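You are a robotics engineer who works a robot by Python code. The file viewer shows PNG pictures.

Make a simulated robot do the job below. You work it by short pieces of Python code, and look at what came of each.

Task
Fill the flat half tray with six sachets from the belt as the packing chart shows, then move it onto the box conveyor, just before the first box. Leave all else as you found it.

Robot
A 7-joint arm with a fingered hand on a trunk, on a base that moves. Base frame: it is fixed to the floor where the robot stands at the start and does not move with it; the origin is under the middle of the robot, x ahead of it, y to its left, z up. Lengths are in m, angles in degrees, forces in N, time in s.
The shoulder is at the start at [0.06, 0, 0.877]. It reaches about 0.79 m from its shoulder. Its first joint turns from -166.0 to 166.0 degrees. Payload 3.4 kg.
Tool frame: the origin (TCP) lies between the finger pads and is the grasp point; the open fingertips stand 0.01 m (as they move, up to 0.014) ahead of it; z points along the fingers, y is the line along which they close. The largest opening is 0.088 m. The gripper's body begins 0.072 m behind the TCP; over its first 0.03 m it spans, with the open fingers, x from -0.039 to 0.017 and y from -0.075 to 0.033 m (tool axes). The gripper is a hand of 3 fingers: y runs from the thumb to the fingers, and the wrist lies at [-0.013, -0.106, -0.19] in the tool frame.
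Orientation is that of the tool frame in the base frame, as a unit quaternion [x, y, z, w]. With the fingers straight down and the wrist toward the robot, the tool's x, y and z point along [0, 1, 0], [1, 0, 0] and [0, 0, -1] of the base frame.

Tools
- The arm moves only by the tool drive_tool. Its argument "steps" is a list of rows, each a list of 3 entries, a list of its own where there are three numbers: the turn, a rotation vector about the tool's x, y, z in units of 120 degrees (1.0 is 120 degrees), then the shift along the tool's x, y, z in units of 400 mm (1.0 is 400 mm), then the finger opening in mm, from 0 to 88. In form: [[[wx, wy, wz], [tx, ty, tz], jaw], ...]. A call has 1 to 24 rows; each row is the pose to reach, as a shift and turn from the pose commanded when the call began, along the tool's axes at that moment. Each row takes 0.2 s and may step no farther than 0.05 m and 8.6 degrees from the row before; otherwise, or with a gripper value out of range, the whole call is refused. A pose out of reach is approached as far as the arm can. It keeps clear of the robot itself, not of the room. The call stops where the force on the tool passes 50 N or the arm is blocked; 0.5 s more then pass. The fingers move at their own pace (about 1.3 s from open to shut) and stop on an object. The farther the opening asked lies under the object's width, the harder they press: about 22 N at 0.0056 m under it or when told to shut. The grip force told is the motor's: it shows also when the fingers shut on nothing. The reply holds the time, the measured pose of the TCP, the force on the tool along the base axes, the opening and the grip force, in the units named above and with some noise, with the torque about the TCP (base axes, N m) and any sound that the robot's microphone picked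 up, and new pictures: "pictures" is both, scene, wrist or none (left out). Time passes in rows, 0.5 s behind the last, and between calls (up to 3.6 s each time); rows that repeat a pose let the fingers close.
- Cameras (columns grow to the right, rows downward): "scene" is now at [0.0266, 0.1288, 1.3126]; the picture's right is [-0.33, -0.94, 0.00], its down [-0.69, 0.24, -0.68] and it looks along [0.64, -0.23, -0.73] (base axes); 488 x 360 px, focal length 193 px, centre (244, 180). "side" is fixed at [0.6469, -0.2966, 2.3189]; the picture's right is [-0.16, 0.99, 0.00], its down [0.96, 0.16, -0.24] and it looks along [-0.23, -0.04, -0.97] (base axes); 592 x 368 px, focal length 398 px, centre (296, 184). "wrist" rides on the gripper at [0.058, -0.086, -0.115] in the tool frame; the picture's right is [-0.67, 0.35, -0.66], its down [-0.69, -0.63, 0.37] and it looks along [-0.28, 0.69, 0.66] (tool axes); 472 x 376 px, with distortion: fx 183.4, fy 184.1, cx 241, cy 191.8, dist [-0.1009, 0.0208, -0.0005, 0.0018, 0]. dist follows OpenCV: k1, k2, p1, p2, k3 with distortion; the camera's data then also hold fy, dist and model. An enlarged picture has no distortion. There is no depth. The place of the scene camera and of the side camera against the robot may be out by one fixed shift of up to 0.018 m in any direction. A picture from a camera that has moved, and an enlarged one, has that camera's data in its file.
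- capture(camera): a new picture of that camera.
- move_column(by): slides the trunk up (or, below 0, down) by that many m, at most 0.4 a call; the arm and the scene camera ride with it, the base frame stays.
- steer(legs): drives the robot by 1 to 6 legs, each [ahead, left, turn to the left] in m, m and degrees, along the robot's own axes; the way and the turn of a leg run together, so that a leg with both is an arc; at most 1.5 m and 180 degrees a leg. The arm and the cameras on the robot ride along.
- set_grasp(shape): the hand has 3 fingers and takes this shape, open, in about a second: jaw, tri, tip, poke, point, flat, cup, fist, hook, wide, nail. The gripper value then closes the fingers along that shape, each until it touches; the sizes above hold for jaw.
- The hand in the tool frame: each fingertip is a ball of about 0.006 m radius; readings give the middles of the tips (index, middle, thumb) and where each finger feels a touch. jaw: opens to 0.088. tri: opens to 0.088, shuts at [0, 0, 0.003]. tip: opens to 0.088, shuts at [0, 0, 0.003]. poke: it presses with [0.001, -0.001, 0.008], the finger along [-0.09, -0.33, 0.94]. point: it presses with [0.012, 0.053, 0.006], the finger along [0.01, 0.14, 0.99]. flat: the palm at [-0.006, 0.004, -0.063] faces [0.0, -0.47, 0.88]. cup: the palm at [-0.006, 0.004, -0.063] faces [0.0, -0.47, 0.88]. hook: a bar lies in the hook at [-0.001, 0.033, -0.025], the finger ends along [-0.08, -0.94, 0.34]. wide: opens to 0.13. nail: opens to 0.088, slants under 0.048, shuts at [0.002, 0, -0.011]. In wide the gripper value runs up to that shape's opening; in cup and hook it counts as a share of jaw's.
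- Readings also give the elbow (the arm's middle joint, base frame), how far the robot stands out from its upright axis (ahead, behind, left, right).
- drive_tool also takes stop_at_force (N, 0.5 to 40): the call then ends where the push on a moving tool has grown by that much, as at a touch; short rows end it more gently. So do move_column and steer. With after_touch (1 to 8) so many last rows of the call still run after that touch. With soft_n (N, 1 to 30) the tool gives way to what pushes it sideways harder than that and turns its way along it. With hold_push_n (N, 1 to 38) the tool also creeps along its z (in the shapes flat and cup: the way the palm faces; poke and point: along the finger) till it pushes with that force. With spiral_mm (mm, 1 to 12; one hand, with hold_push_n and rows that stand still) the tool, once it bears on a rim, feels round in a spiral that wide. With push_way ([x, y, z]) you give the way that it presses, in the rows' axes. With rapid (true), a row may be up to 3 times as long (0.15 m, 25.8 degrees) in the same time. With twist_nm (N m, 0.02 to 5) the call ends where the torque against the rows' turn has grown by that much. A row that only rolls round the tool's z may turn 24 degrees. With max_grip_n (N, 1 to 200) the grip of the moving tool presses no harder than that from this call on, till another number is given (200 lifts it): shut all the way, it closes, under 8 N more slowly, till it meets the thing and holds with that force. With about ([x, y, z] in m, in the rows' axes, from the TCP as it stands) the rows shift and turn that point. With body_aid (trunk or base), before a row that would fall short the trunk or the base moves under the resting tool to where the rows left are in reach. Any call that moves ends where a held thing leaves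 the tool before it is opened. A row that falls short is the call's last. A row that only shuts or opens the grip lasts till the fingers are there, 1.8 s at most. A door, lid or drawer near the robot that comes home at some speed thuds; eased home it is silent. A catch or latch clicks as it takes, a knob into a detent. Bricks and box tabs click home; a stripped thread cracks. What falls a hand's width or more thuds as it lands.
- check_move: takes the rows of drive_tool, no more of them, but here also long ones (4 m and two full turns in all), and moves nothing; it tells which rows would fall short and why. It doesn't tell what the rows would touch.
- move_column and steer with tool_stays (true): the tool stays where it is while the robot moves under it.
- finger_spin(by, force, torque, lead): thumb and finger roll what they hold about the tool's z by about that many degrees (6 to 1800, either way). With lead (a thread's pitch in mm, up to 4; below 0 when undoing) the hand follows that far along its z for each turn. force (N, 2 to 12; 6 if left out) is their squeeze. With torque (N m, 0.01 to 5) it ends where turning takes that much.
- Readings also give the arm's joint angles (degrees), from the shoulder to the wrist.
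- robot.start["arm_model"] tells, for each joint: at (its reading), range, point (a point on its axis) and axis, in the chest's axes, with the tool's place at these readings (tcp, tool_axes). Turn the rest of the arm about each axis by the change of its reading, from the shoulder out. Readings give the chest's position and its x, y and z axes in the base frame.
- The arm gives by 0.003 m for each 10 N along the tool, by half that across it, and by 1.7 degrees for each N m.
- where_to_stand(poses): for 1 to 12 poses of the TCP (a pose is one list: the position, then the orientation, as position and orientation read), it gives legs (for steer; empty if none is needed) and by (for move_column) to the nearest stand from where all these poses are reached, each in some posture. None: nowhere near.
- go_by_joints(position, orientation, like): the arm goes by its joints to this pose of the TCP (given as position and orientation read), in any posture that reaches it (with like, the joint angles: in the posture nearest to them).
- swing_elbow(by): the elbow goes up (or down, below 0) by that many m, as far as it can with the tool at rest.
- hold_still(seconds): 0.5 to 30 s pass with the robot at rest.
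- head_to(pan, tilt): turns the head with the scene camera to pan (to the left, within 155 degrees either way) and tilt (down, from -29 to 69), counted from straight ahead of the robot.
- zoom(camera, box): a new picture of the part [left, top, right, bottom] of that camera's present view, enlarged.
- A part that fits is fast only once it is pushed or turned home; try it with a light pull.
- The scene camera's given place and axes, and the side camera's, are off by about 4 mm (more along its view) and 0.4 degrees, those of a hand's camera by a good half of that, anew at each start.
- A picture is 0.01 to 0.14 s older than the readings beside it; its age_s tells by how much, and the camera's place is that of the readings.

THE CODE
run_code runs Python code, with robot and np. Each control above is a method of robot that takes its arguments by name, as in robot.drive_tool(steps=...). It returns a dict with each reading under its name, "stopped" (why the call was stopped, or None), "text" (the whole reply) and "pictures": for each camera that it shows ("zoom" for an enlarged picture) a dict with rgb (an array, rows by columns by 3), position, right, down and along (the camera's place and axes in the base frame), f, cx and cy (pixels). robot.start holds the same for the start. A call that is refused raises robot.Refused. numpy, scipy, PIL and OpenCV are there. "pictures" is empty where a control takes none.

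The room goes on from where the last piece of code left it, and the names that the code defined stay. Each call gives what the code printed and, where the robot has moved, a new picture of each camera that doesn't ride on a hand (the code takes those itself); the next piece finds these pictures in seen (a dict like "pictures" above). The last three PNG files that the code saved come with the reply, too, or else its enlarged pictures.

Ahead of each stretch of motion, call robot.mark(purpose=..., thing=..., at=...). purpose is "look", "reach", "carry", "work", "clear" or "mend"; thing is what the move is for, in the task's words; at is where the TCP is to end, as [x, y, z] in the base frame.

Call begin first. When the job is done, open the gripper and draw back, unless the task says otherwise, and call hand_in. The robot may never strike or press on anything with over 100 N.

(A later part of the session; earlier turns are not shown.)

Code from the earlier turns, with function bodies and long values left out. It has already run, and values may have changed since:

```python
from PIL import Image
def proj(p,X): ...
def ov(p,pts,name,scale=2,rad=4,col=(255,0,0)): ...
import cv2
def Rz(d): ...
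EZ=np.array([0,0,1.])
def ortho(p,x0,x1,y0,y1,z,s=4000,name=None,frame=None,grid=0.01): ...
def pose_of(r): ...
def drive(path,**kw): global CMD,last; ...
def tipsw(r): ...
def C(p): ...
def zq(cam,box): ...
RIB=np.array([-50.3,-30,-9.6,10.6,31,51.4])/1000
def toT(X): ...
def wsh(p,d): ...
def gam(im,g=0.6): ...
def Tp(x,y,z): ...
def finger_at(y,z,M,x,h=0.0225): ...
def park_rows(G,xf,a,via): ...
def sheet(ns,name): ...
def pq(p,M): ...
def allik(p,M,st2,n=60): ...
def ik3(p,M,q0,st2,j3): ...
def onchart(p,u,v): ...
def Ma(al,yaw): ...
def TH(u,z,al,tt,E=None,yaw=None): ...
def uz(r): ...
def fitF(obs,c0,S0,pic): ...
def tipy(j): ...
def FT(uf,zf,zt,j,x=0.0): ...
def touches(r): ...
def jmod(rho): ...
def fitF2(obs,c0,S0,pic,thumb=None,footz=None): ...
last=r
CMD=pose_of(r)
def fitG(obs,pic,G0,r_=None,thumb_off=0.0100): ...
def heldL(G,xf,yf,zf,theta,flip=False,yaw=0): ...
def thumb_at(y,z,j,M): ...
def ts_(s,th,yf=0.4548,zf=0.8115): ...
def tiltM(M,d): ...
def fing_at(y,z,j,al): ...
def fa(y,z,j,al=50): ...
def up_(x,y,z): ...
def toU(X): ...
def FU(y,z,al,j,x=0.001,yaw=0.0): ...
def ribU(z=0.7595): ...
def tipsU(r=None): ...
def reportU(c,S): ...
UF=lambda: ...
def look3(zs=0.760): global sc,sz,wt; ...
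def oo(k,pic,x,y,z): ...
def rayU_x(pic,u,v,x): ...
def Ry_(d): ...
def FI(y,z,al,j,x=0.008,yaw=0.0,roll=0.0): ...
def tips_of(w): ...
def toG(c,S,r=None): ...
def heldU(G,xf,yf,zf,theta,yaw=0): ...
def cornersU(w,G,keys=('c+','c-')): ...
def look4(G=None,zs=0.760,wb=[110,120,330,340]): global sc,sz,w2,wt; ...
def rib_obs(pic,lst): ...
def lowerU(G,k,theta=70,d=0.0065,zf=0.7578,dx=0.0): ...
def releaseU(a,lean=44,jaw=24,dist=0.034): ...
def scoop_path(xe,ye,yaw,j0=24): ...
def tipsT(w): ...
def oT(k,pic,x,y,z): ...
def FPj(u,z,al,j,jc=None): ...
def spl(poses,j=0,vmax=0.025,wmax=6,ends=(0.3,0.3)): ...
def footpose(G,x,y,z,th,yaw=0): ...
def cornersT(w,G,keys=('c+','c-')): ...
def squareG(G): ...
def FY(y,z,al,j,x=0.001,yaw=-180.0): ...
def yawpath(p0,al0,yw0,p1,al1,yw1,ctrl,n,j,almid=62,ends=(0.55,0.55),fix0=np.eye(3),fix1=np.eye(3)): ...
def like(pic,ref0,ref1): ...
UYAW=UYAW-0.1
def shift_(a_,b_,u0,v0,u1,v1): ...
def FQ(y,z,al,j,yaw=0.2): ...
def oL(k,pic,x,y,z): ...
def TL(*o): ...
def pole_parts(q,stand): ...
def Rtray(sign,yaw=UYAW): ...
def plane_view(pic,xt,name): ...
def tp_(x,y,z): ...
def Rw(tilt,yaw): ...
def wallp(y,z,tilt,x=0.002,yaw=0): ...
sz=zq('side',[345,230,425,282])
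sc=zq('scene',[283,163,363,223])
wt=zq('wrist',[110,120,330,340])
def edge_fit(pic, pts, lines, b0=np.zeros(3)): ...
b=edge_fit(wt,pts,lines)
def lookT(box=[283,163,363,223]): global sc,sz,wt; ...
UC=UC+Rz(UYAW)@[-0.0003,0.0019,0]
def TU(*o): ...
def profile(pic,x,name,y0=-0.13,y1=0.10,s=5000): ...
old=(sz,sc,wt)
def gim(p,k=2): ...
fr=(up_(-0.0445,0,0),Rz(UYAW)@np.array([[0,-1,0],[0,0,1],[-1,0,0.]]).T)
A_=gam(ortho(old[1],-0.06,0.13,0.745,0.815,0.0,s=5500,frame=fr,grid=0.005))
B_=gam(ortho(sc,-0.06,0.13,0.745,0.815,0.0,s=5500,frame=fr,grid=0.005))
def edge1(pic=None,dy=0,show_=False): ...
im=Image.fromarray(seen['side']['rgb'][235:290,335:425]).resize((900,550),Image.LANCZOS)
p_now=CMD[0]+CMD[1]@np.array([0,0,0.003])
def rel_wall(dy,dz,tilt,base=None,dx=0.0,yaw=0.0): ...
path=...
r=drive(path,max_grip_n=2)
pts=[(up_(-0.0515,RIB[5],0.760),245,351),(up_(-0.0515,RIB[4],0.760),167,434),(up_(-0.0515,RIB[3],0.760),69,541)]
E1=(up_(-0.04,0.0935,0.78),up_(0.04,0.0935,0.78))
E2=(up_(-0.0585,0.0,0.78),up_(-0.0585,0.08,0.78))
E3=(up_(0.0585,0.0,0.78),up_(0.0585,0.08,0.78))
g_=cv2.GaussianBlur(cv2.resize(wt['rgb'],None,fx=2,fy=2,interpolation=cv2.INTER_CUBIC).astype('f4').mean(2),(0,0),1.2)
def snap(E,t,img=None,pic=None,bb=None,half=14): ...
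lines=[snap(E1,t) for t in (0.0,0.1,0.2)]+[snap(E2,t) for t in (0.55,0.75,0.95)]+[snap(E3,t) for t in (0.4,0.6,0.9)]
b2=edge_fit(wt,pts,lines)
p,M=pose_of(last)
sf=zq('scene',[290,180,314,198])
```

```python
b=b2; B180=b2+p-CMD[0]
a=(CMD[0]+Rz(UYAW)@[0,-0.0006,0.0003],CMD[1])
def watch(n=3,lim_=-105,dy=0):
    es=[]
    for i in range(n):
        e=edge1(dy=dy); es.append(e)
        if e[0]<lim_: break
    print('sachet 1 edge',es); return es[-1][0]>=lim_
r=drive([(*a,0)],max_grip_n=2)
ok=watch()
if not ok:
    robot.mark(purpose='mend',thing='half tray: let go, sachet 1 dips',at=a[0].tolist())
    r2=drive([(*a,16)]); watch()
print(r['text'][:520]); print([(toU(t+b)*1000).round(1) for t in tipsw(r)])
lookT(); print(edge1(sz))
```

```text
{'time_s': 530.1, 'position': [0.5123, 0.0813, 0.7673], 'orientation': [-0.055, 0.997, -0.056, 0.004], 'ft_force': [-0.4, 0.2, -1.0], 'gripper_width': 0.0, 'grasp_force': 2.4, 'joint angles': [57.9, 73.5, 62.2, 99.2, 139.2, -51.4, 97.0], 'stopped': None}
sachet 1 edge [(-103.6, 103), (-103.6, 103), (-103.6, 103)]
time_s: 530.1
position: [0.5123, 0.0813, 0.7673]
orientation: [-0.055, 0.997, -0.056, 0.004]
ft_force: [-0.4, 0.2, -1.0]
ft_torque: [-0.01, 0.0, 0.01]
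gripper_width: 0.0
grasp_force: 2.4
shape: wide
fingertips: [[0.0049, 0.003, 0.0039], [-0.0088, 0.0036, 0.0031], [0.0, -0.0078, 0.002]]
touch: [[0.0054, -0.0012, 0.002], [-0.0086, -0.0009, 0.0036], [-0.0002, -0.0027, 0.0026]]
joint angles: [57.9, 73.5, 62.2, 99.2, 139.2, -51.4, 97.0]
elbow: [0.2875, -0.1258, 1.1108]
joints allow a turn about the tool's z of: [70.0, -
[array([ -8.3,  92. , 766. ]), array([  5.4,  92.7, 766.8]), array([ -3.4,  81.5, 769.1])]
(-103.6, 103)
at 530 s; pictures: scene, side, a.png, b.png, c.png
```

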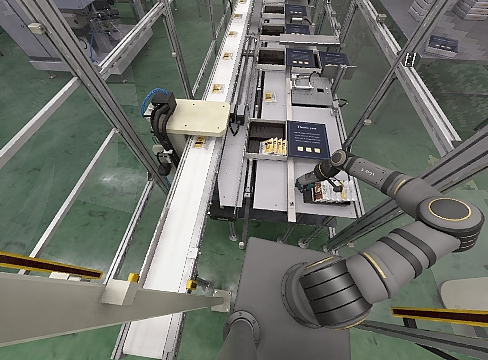

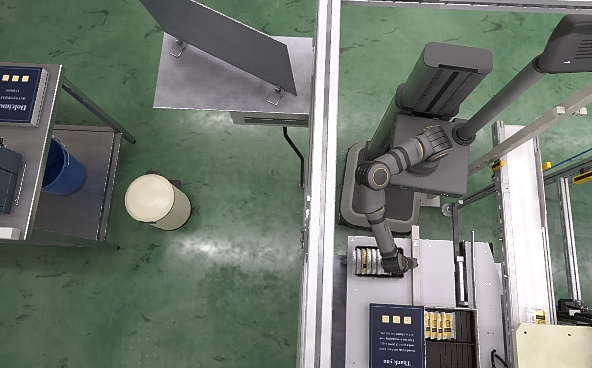

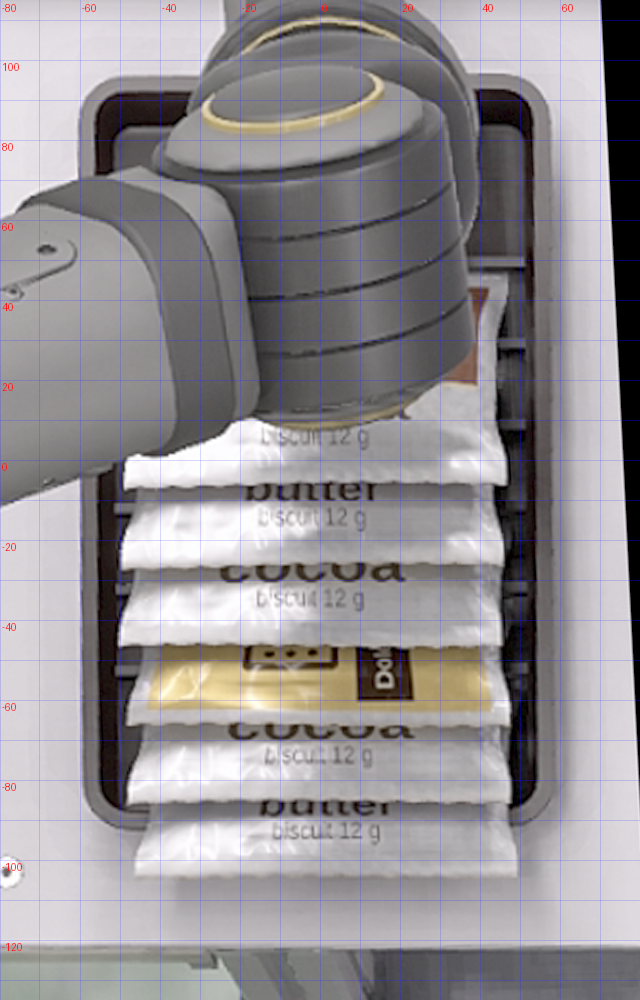

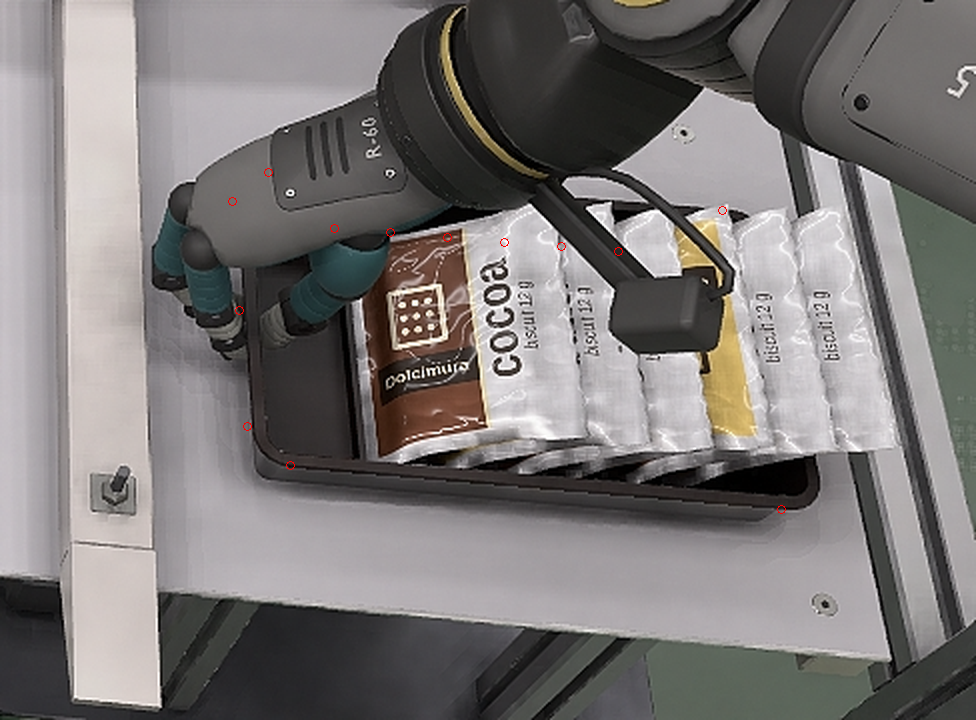

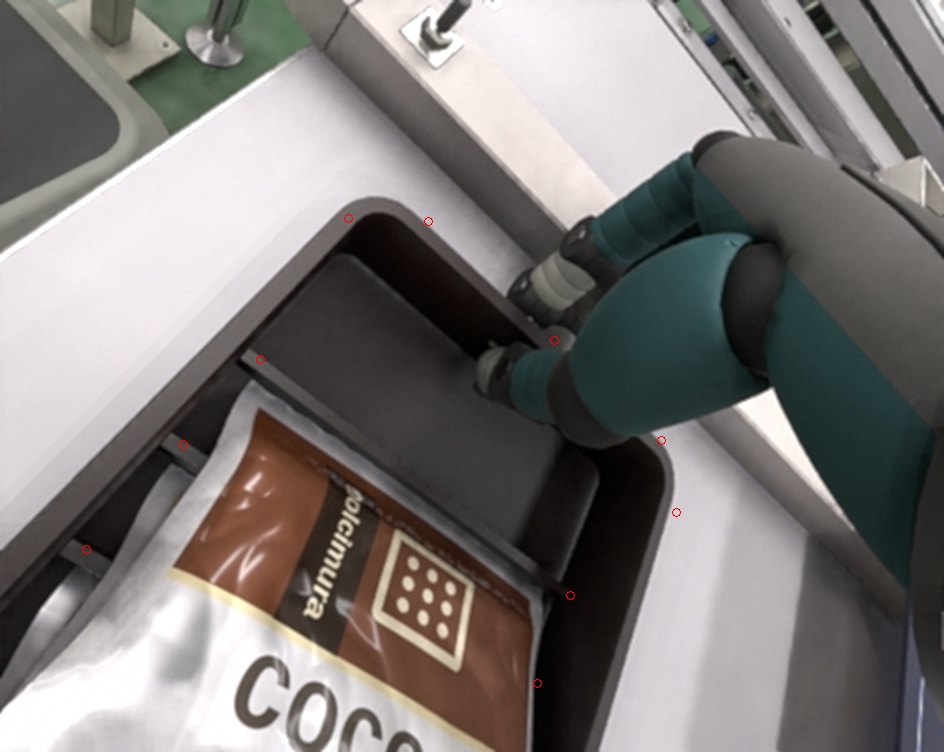

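```python
UC=UC+Rz(UYAW)@[0,-0.0017,0]
watch(2)
for F in (6,11):
    r=drive([(*a,0)],max_grip_n=F)
    ft=np.array(r['fingertips']); print(F,r['fingertips'],touches(r),'gap',((ft[:2,1].mean()-ft[2,1])*1000).round(1))
    if not watch(2,-106) or ft[:2,1].mean()-ft[2,1]<0.0075: break
lookT(); print(edge1(sz))
```

```text
sachet 1 edge [(-101.9, 102), (-101.9, 102)]
{'time_s': 530.5, 'position': [0.5122, 0.0815, 0.7673], 'orientation': [-0.055, 0.997, -0.056, 0.004], 'ft_force': [0.7, -0.5, 0.4], 'gripper_width': 0.0, 'grasp_force': 6.2, 'joint angles': [57.9, 73.5, 62.2, 99.2, 139.2, -51.4, 97.0], 'stopped': None}
6 [[0.0049, 0.003, 0.0039], [-0.0092, 0.0032, 0.0031], [0.0, -0.0078, 0.002]] [[0.0055, -0.0003, -0.0002], [-0.0089, -0.0004, 0.0033], [-0.0006, -0.0026, 0.0022]] gap 10.9
sachet 1 edge [(-107.4, 144)]
(-107.4, 144)
at 531 s; pictures: scene, side, a.png, b.png, c.png
```

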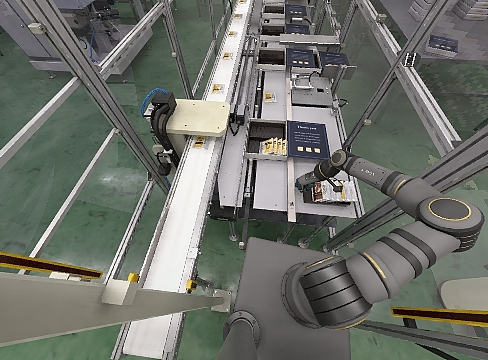

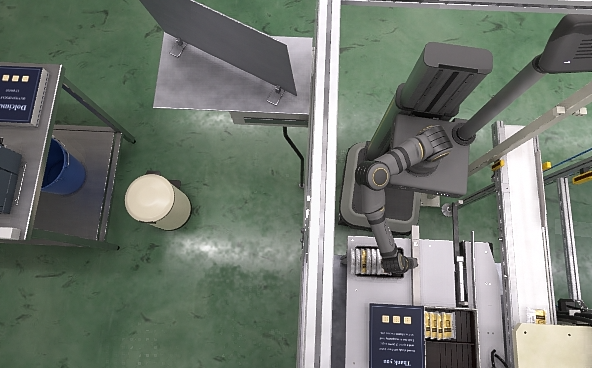

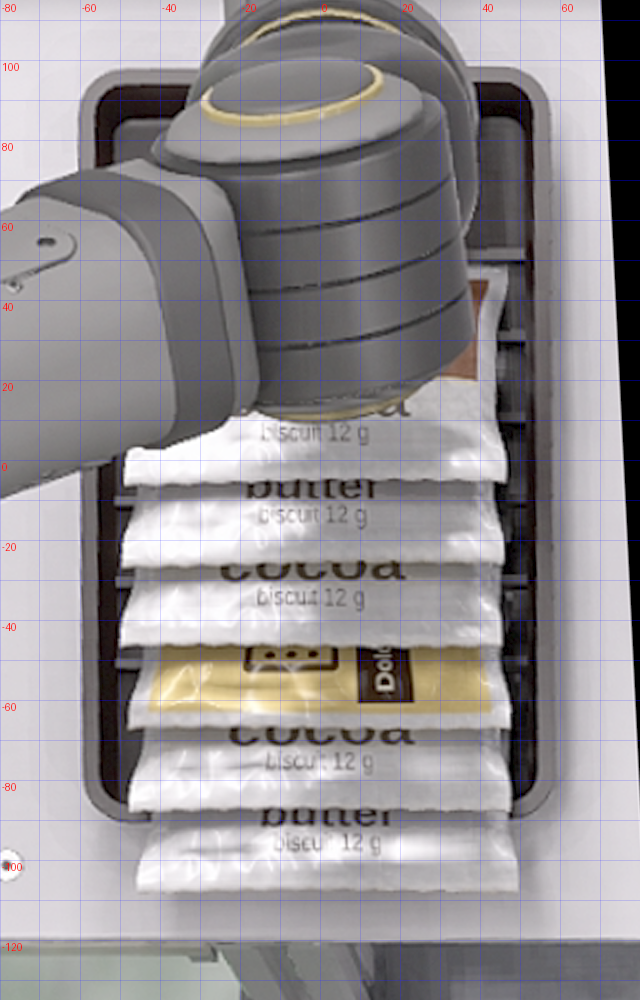

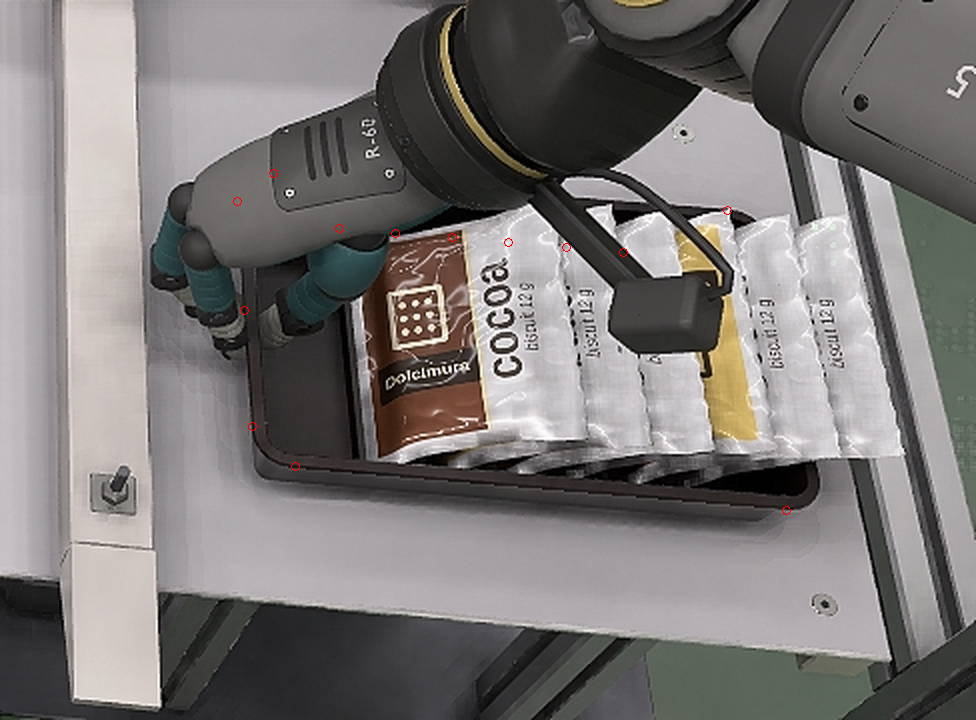

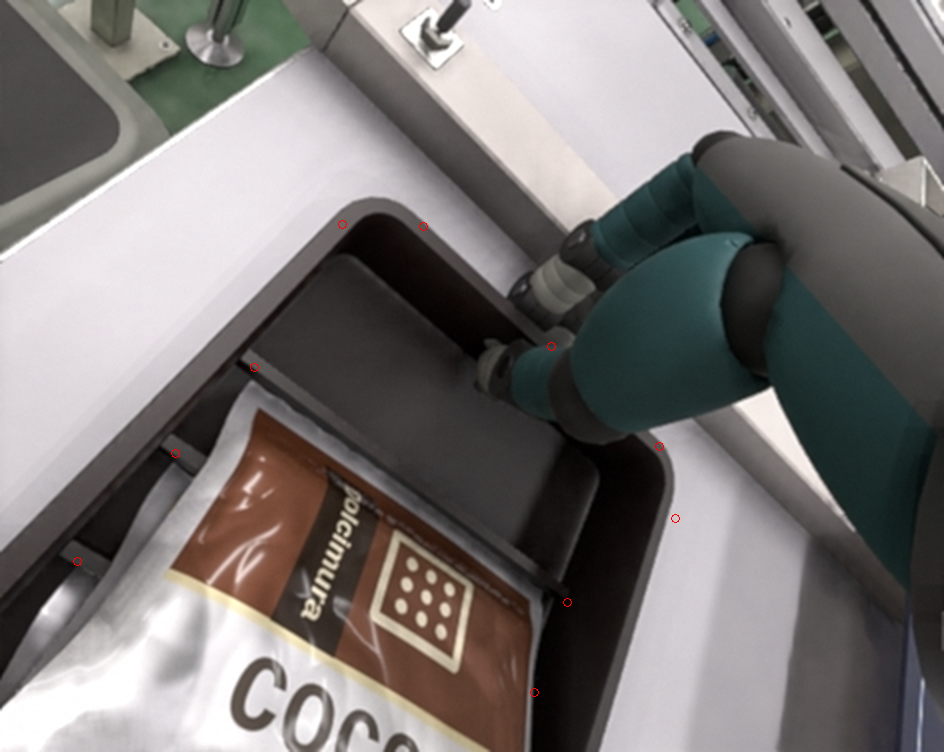

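```python
robot.mark(purpose='mend',thing='half tray: let go, sachet 1 dips into the end wall',at=a[0].tolist())
e0=edge1()
r=drive([(*a,11)])
print(e0,edge1(),touches(r),r['fingertips'])
lookT(); print(edge1(sz))
```

```text
{'time_s': 531.9, 'position': [0.5122, 0.0815, 0.7673], 'orientation': [-0.055, 0.997, -0.056, 0.004], 'ft_force': [0.1, 0.1, 0.0], 'gripper_width': 0.0132, 'grasp_force': 0.0, 'joint angles': [57.9, 73.5, 62.2, 99.2, 139.2, -51.4, 97.0], 'stopped': None}
(-107.4, 145) (-99.9, 81) [None, None, None] [[0.0052, 0.0107, 0.003], [-0.009, 0.0105, 0.0035], [-0.0002, -0.0133, 0.0018]]
(-99.9, 93)
at 532 s; pictures: scene, side, a.png, b.png, c.png
```

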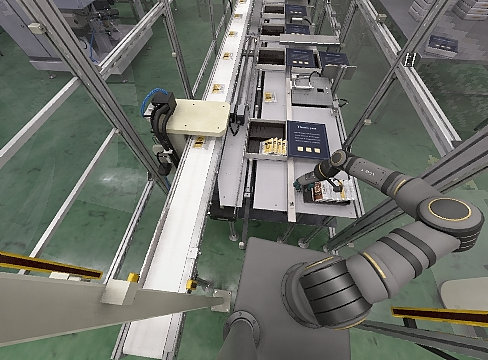

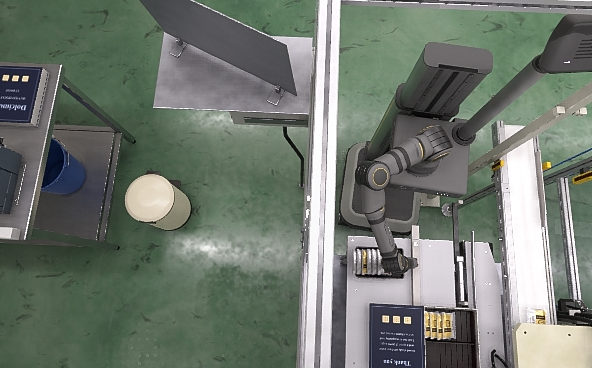

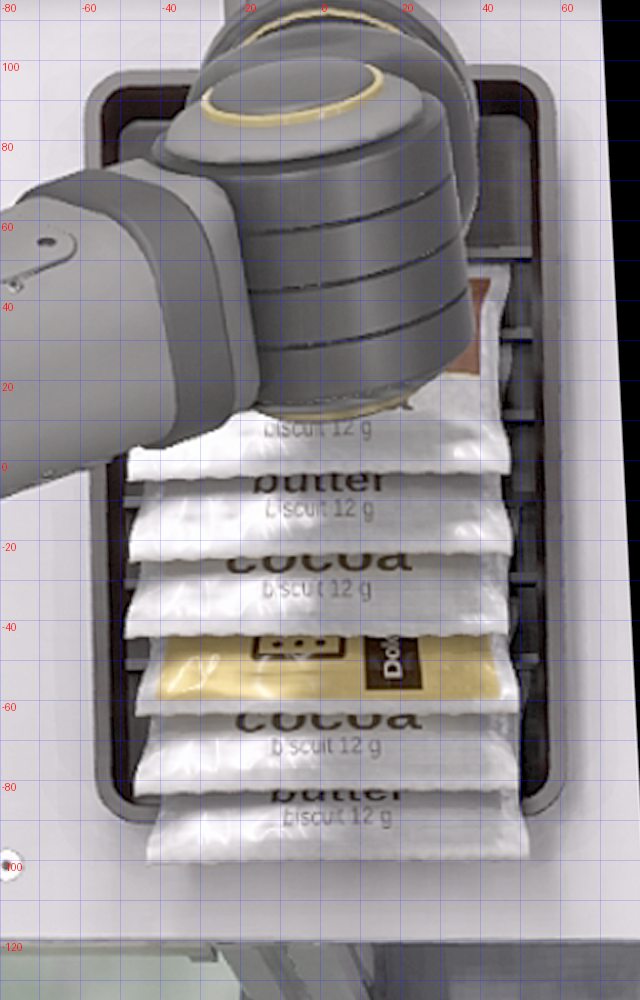

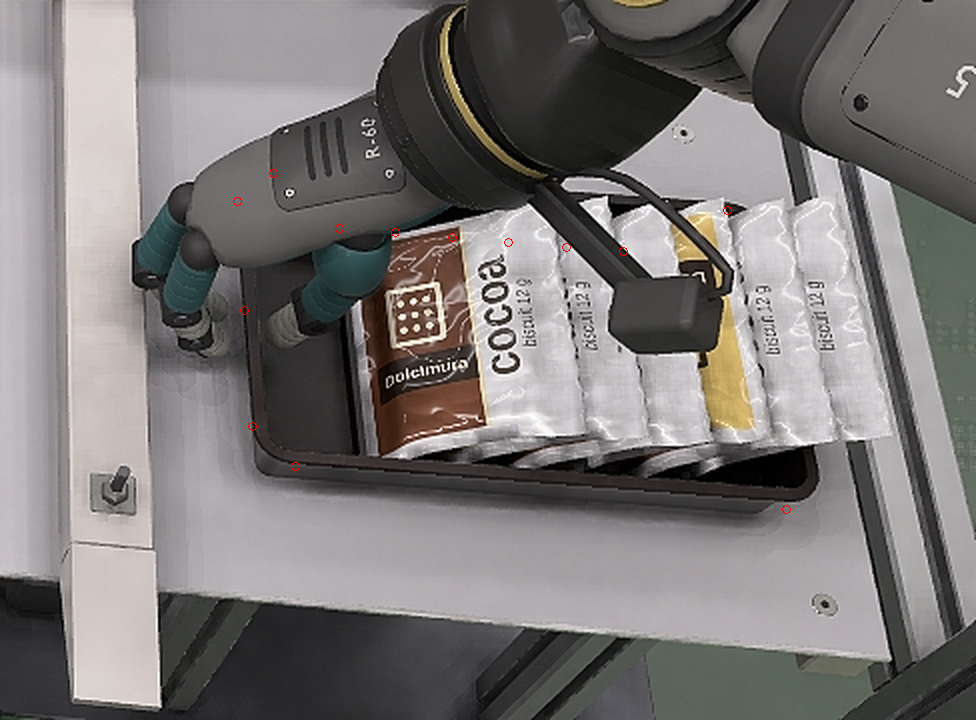

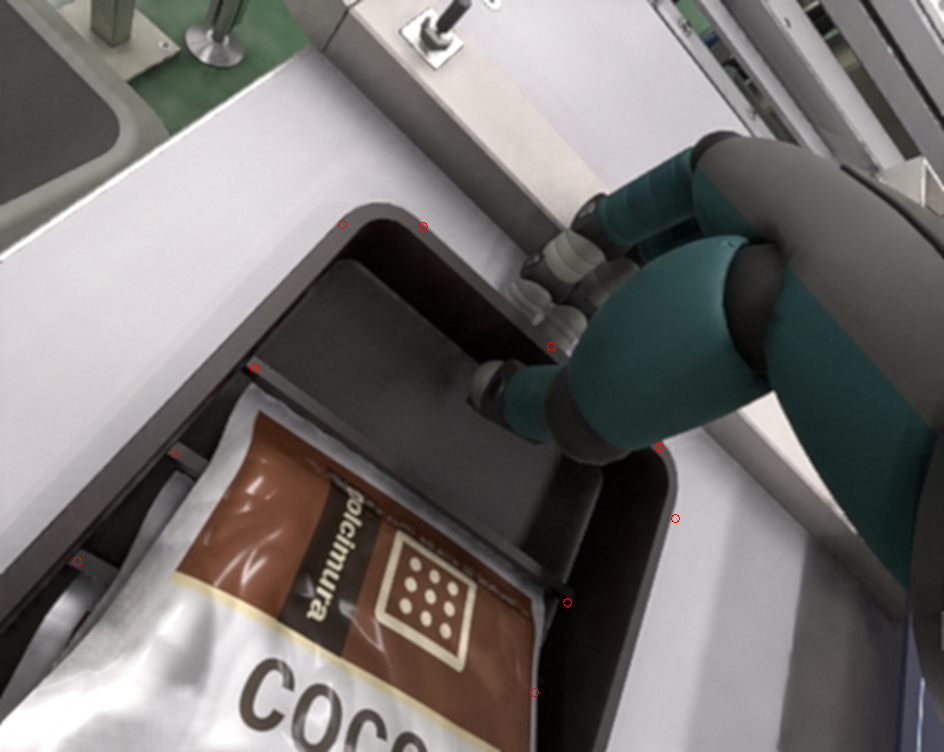

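```python
UC=UC+Rz(UYAW)@[0.0019,0.0002,0]; UYAW+=0.55
a=(CMD[0]+Rz(UYAW)@[0.001,0,0],CMD[1])
LOG=[]
def samp(tag,r):
    e=edge1(); ft=np.array(r['fingertips']); LOG.append((tag,r['time_s'],e[0],r['grasp_force'])); print('   >>',tag,r['time_s'],e,r['grasp_force'],r.get('mean force'),r['ft_torque']); return e[0]
print(edge1())
robot.mark(purpose='reach',thing='half tray: its free end wall',at=a[0].tolist())
r=drive([(*a,0)],max_grip_n=2); e=samp('close2',r)
k=0
while e>-105.5 and k<3:
    r=robot.hold_still(seconds=0.5); last=r; e=samp('hold',r); k+=1
if e<=-105.5:
    keep=zq('scene',[283,163,363,223])
    robot.mark(purpose='mend',thing='half tray: let go, sachet 1 dips into the end wall',at=a[0].tolist())
    r=drive([(*a,11)]); samp('open',r)
lookT()
```

```text
(-99.9, 96)
{'time_s': 533.8, 'position': [0.5142, 0.0806, 0.7679], 'orientation': [-0.055, 0.997, -0.056, 0.004], 'ft_force': [-0.5, 0.3, -0.3], 'gripper_width': 0.0008, 'grasp_force': 1.1, 'joint angles': [57.7, 73.6, 62.2, 98.9, 139.3, -51.4, 97.0], 'stopped': None}
   >> close2 533.8 (-102.4, 124) 1.1 None [0.01, 0.01, 0.02]
   >> hold 534.3 (-102.6, 119) 1.9 [0.31, 0.31, 1.03] [-0.01, 0.0, 0.01]
   >> hold 534.8 (-103.6, 118) 2.0 [0.07, -0.3, 0.52] [0.03, -0.01, -0.01]
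   >> hold 535.3 (-102.6, 113) 2.1 [-0.37, 0.07, 0.82] [-0.01, -0.01, -0.01]
at 535 s; pictures: scene, side, a.png, b.png, c.png
```

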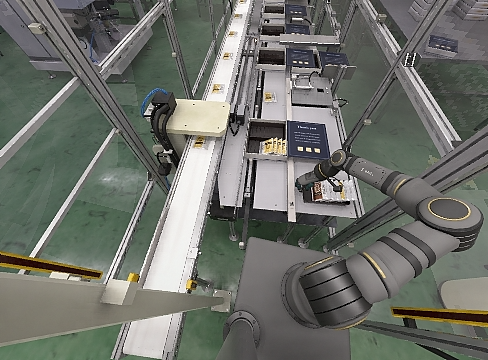

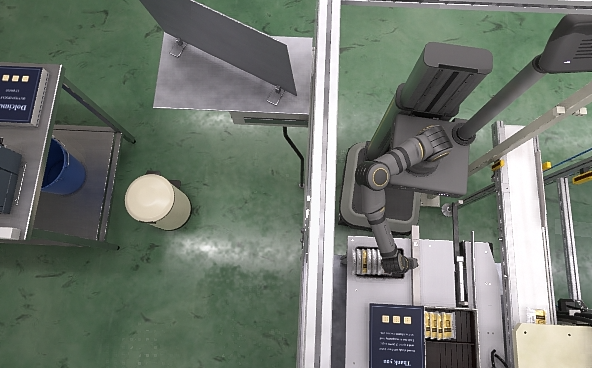

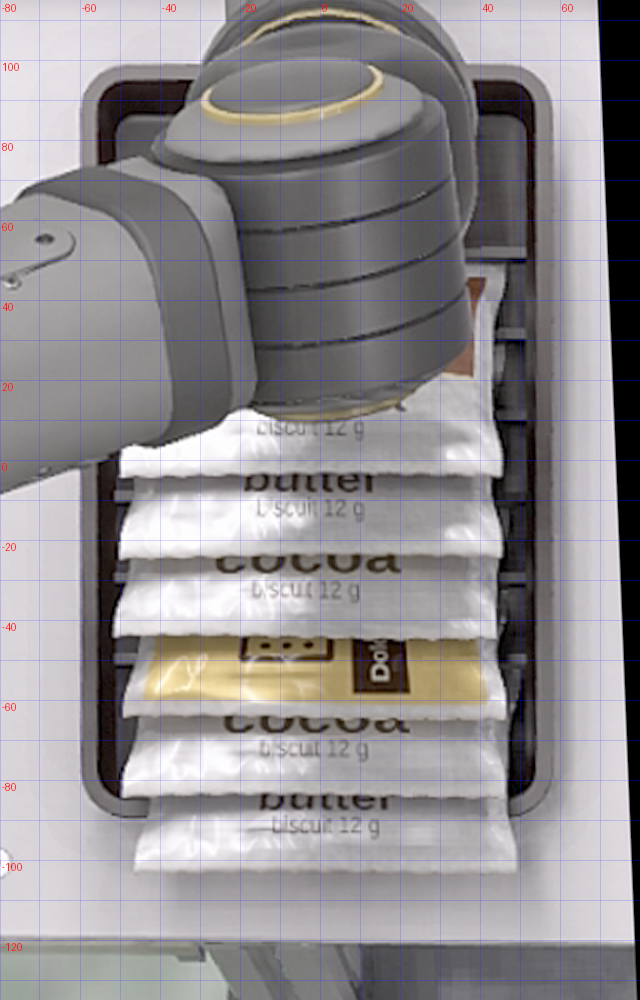

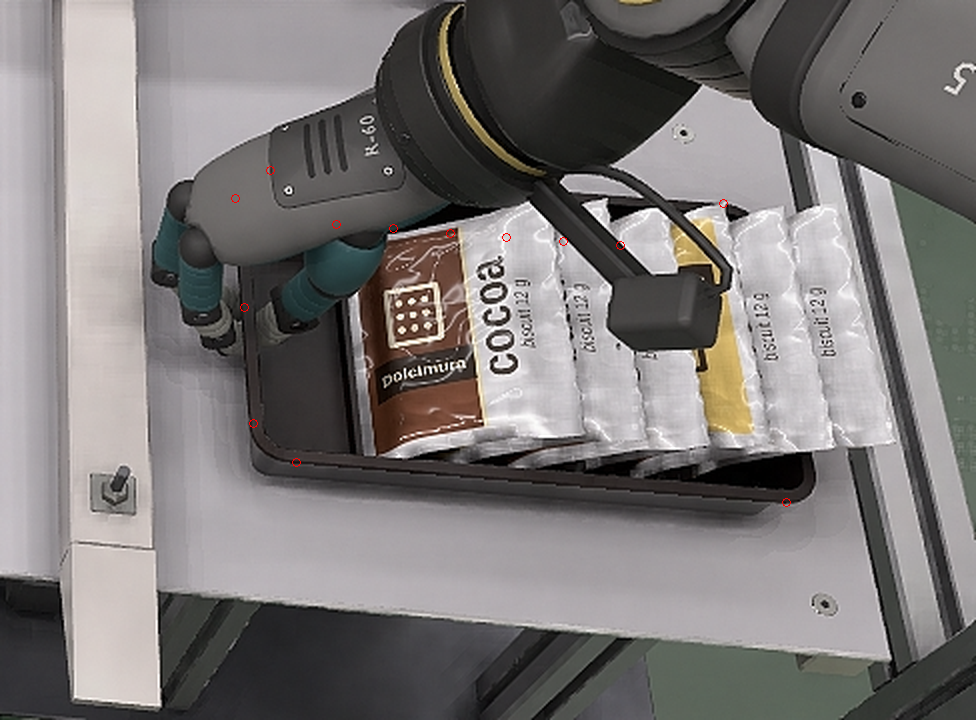

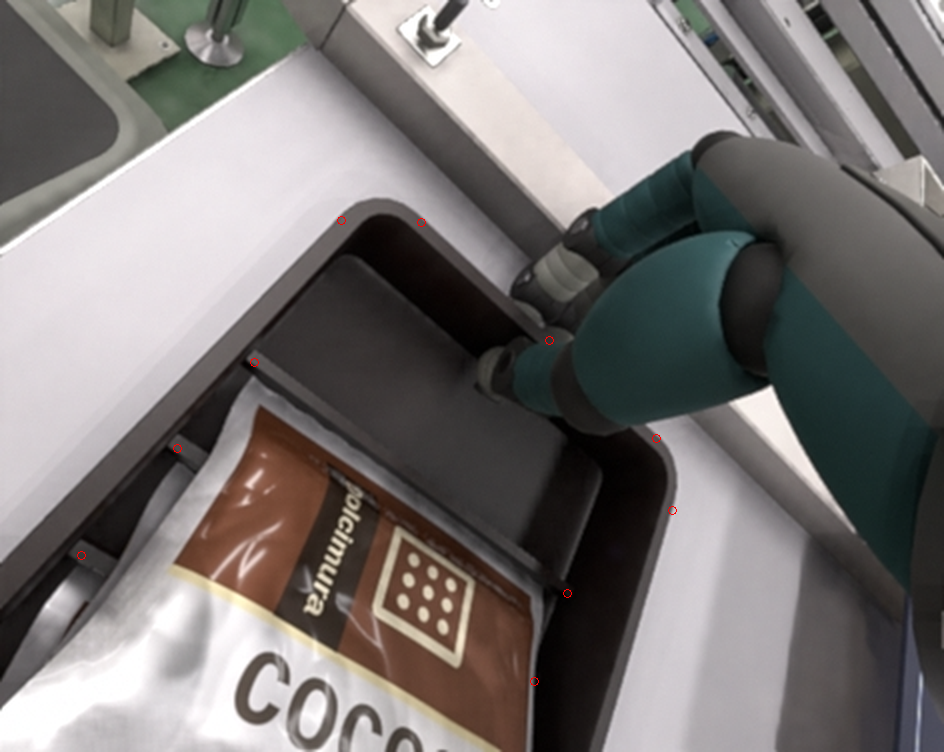

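```python
UC=UC+Rz(UYAW)@[0,0.0008,0]
a0=a; a=(a0[0]+EZ*0.003,a0[1])
robot.mark(purpose='carry',thing='half tray: raise its held end',at=a[0].tolist())
print(edge1())
r=drive([(a0[0]+EZ*0.0015,a0[1],0),(*a,0)],max_grip_n=2); e=samp('up3',r)
for F in (4,6):
    if e>-105.5:
        r=drive([(*a,0)],max_grip_n=F); e=samp('F%d'%F,r)
if e<=-109:
    r=drive([(*a,0)],max_grip_n=2); e=samp('back to 2',r)
print(r['fingertips'],touches(r))
lookT()
```

```text
(-103.4, 114)
{'time_s': 536.1, 'position': [0.5133, 0.0793, 0.7714], 'orientation': [-0.055, 0.997, -0.056, 0.004], 'ft_force': [0.5, 0.5, -0.2], 'gripper_width': 0.0, 'grasp_force': 1.6, 'joint angles': [58.0, 73.2, 62.5, 99.1, 139.5, -51.8, 97.0], 'stopped': None}
   >> up3 536.1 (-103.1, 97) 1.6 None [0.0, 0.01, 0.01]
{'time_s': 536.7, 'position': [0.5133, 0.0794, 0.7715], 'orientation': [-0.055, 0.997, -0.056, 0.004], 'ft_force': [0.6, 0.0, -0.8], 'gripper_width': 0.0, 'grasp_force': 4.1, 'joint angles': [58.0, 73.2, 62.5, 99.1, 139.5, -51.8, 97.0], 'stopped': None}
   >> F4 536.7 (-111.6, 101) 4.1 [0.04, -0.01, -0.36] [0.01, -0.01, 0.02]
{'time_s': 537.5, 'position': [0.5132, 0.0795, 0.7714], 'orientation': [-0.055, 0.997, -0.056, 0.004], 'ft_force': [0.0, 0.3, -0.3], 'gripper_width': 0.0, 'grasp_force': 1.6, 'joint angles': [58.0, 73.2, 62.5, 99.1, 139.5, -51.8, 97.0], 'stopped': None}
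   >> back to 2 537.5 (-111.9, 64) 1.6 [-0.18, -0.02, -0.31] [-0.01, 0.0, 0.0]
[[0.0052, 0.0041, 0.0027], [-0.0088, 0.0034, 0.0039], [-0.0001, -0.0067, 0.0024]] [[0.0048, -0.0009, 0.0031], [-0.0094, -0.001, 0.0036], [-0.0004, -0.002, 0.0028]]
at 538 s; pictures: scene, side, a.png, b.png, c.png
```

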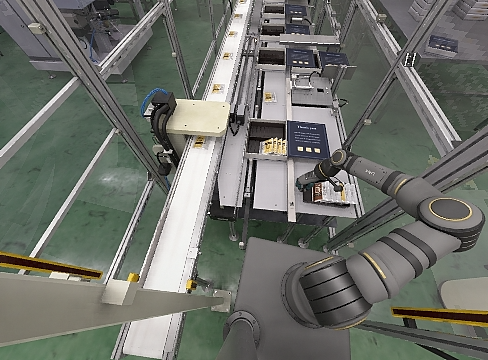

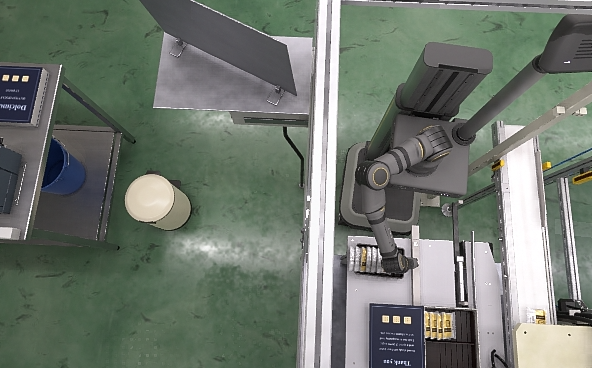

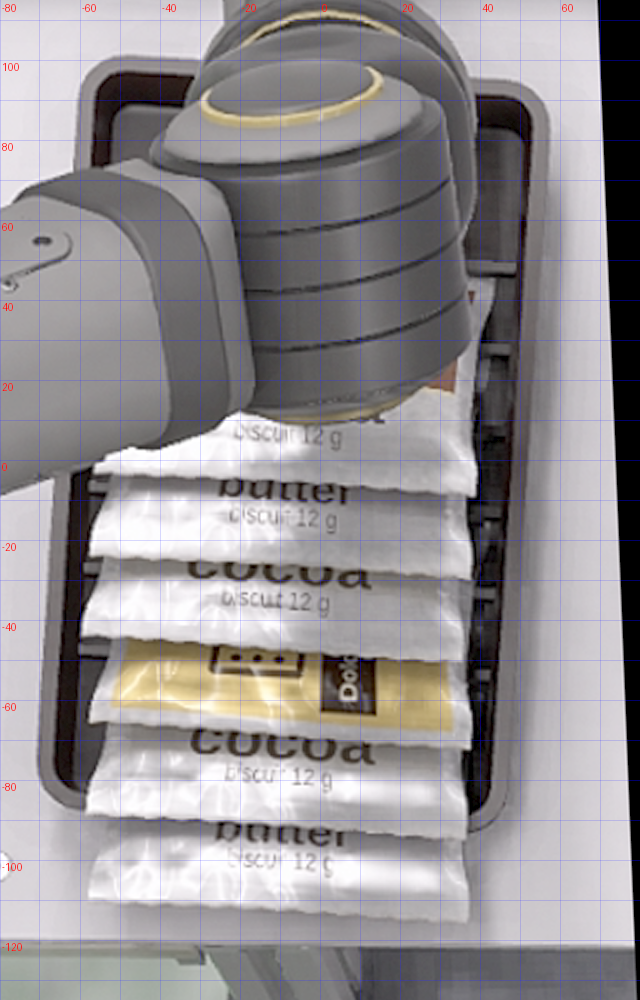

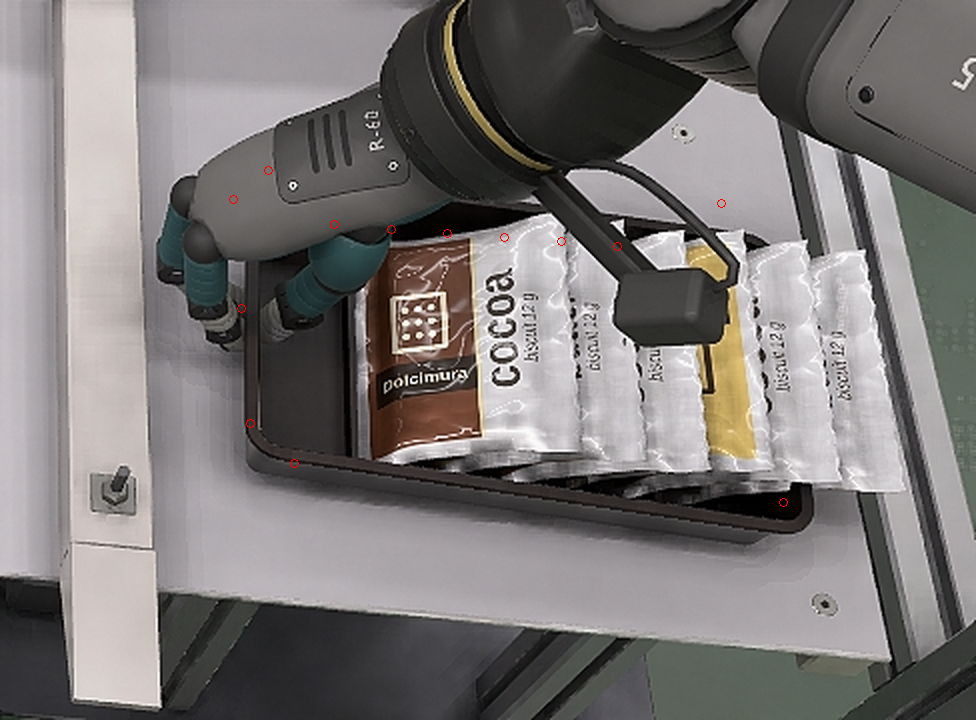

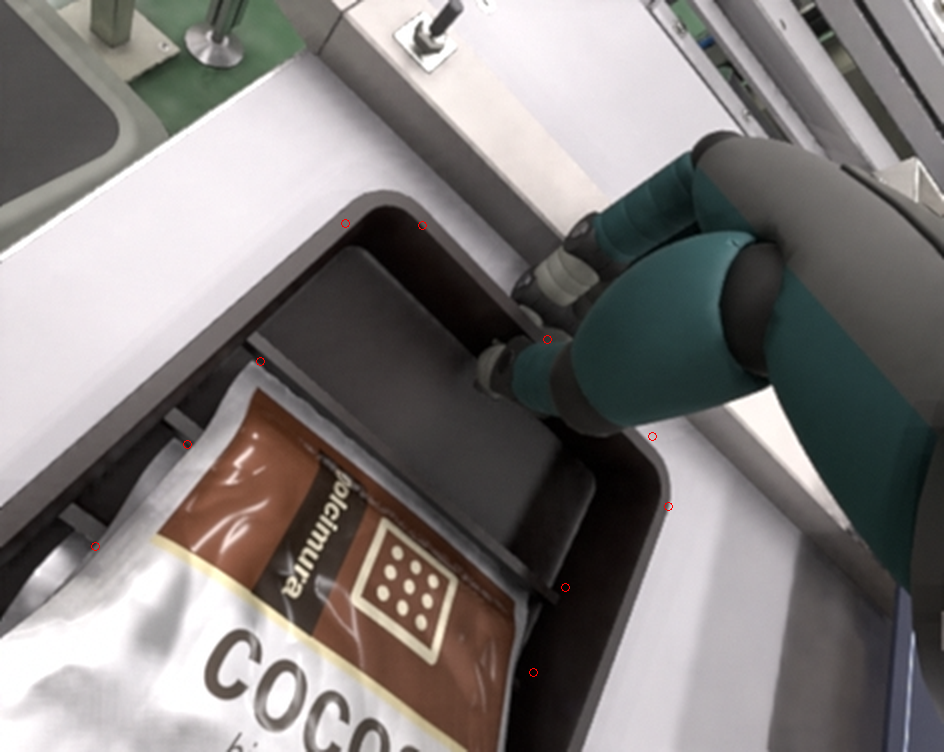

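```python
def set_frame(dx,dy,dyaw,about=(0,0.088)):
    global UC,UYAW
    c_=up_(*about,0); UYAW+=dyaw; UC=c_-Rz(UYAW)@np.array([*about,0])+Rz(UYAW)@np.array([dx,dy,0])
set_frame(-0.0005,-0.0005,-3.5)
print(edge1())
a1=a; a=(a1[0]+Rz(UYAW)@[0,0.0015,0],a1[1]); set_frame(0,0.0015,0)
robot.mark(purpose='mend',thing='half tray: take the push off it',at=a[0].tolist())
r=drive([(*a,0)],max_grip_n=2); e=samp('pull1.5',r)
if e>-112:
    r=robot.hold_still(seconds=0.5); last=r; e=samp('hold',r)
lookT()
if e<-109:
    a=(a[0]-EZ*0.003,a[1]); r=drive([(*a,0),(*a,11)]); samp('open',r)
```

```text
(-112.1, 158)
{'time_s': 538.4, 'position': [0.5156, 0.0818, 0.7717], 'orientation': [-0.055, 0.997, -0.056, 0.004], 'ft_force': [0.4, -1.0, 0.0], 'gripper_width': 0.0, 'grasp_force': 2.1, 'joint angles': [57.8, 73.2, 62.6, 99.0, 139.5, -51.8, 97.2], 'stopped': None}
   >> pull1.5 538.4 (-116.6, 163) 2.1 None [0.01, 0.01, 0.01]
{'time_s': 539.8, 'position': [0.5152, 0.0811, 0.7679], 'orientation': [-0.055, 0.997, -0.056, 0.004], 'ft_force': [0.5, 0.0, -0.4], 'gripper_width': 0.0124, 'grasp_force': 0.1, 'joint angles': [57.5, 73.6, 62.2, 98.6, 139.4, -51.6, 97.0], 'stopped': None}
   >> open 539.8 (-94.9, 53) 0.1 None [0.05, -0.01, -0.01]
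at 540 s; pictures: scene, side, a.png, b.png, c.png
```

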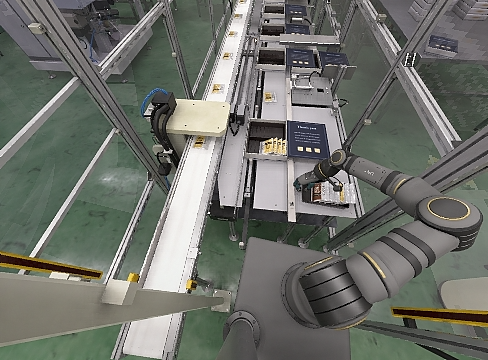

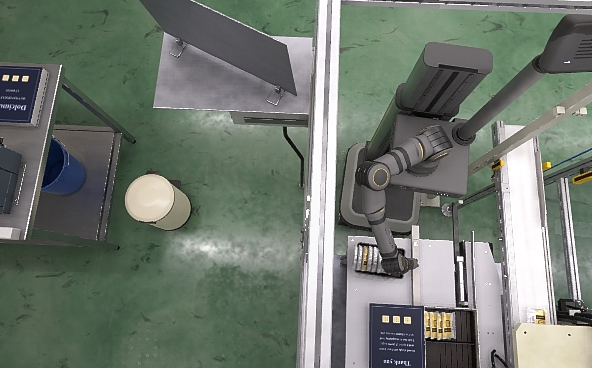

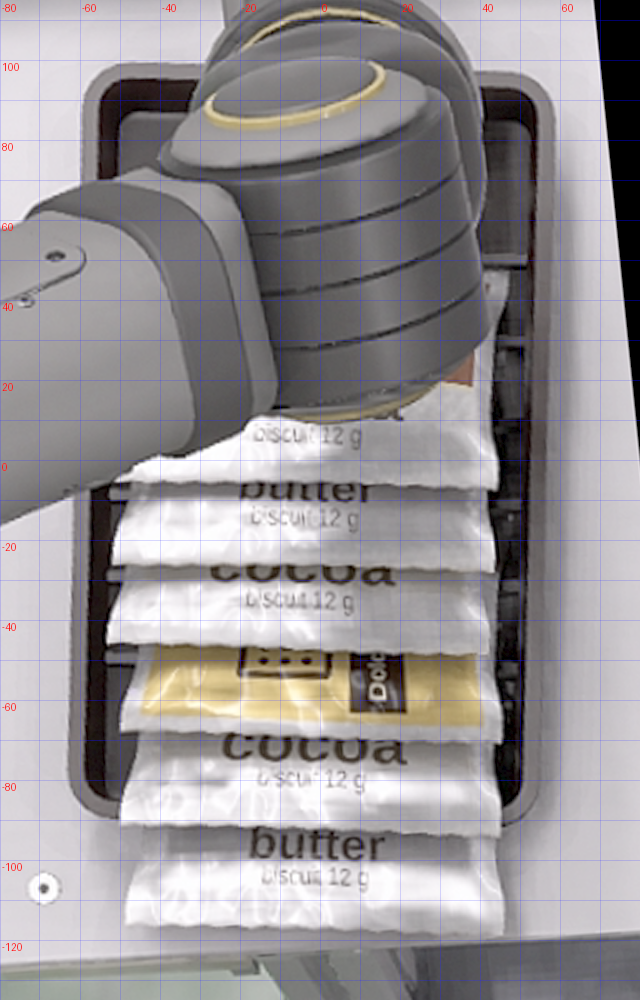

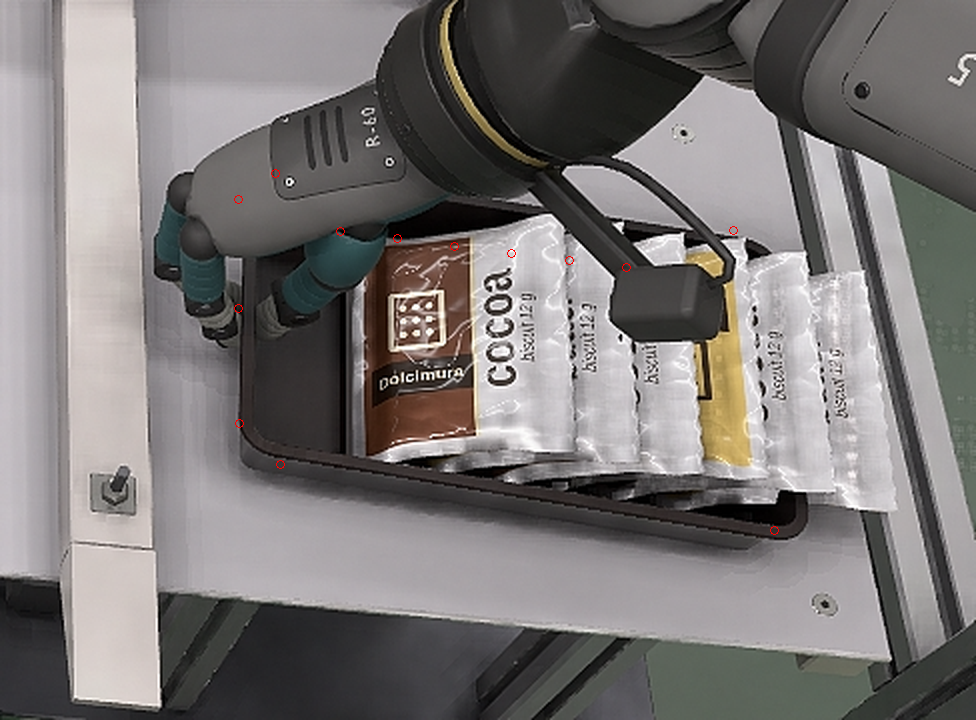

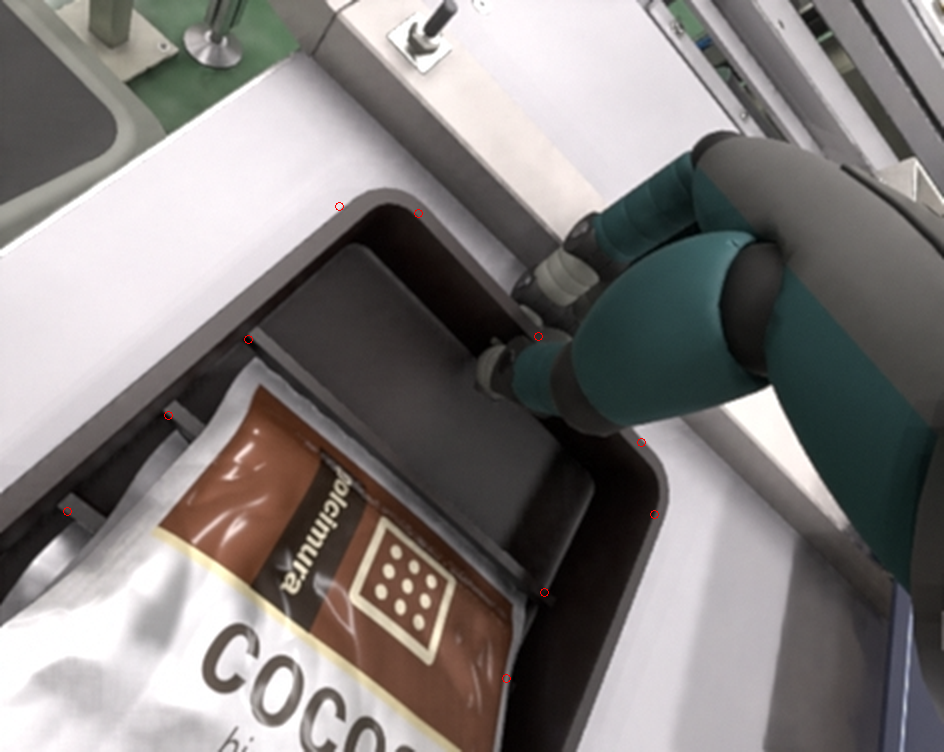

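```python
dip=(sz,sc,wt)
lookT(); print(edge1(sz))
fr=(up_(-0.0465,0,0),Rz(UYAW)@np.array([[0,-1,0],[0,0,1],[-1,0,0.]]).T)
A_=gam(ortho(dip[1],-0.06,0.13,0.735,0.815,0.0,s=5500,frame=fr,grid=0.005)); B_=gam(ortho(sc,-0.06,0.13,0.735,0.815,0.0,s=5500,frame=fr,grid=0.005))
im=Image.new('RGB',(A_.width,A_.height*2+10)); im.paste(A_,(0,0)); im.paste(B_,(0,A_.height+10)); im.save('c.png')
```

```text
(-94.9, 53)
at 540 s; pictures: a.png, b.png, c.png
```

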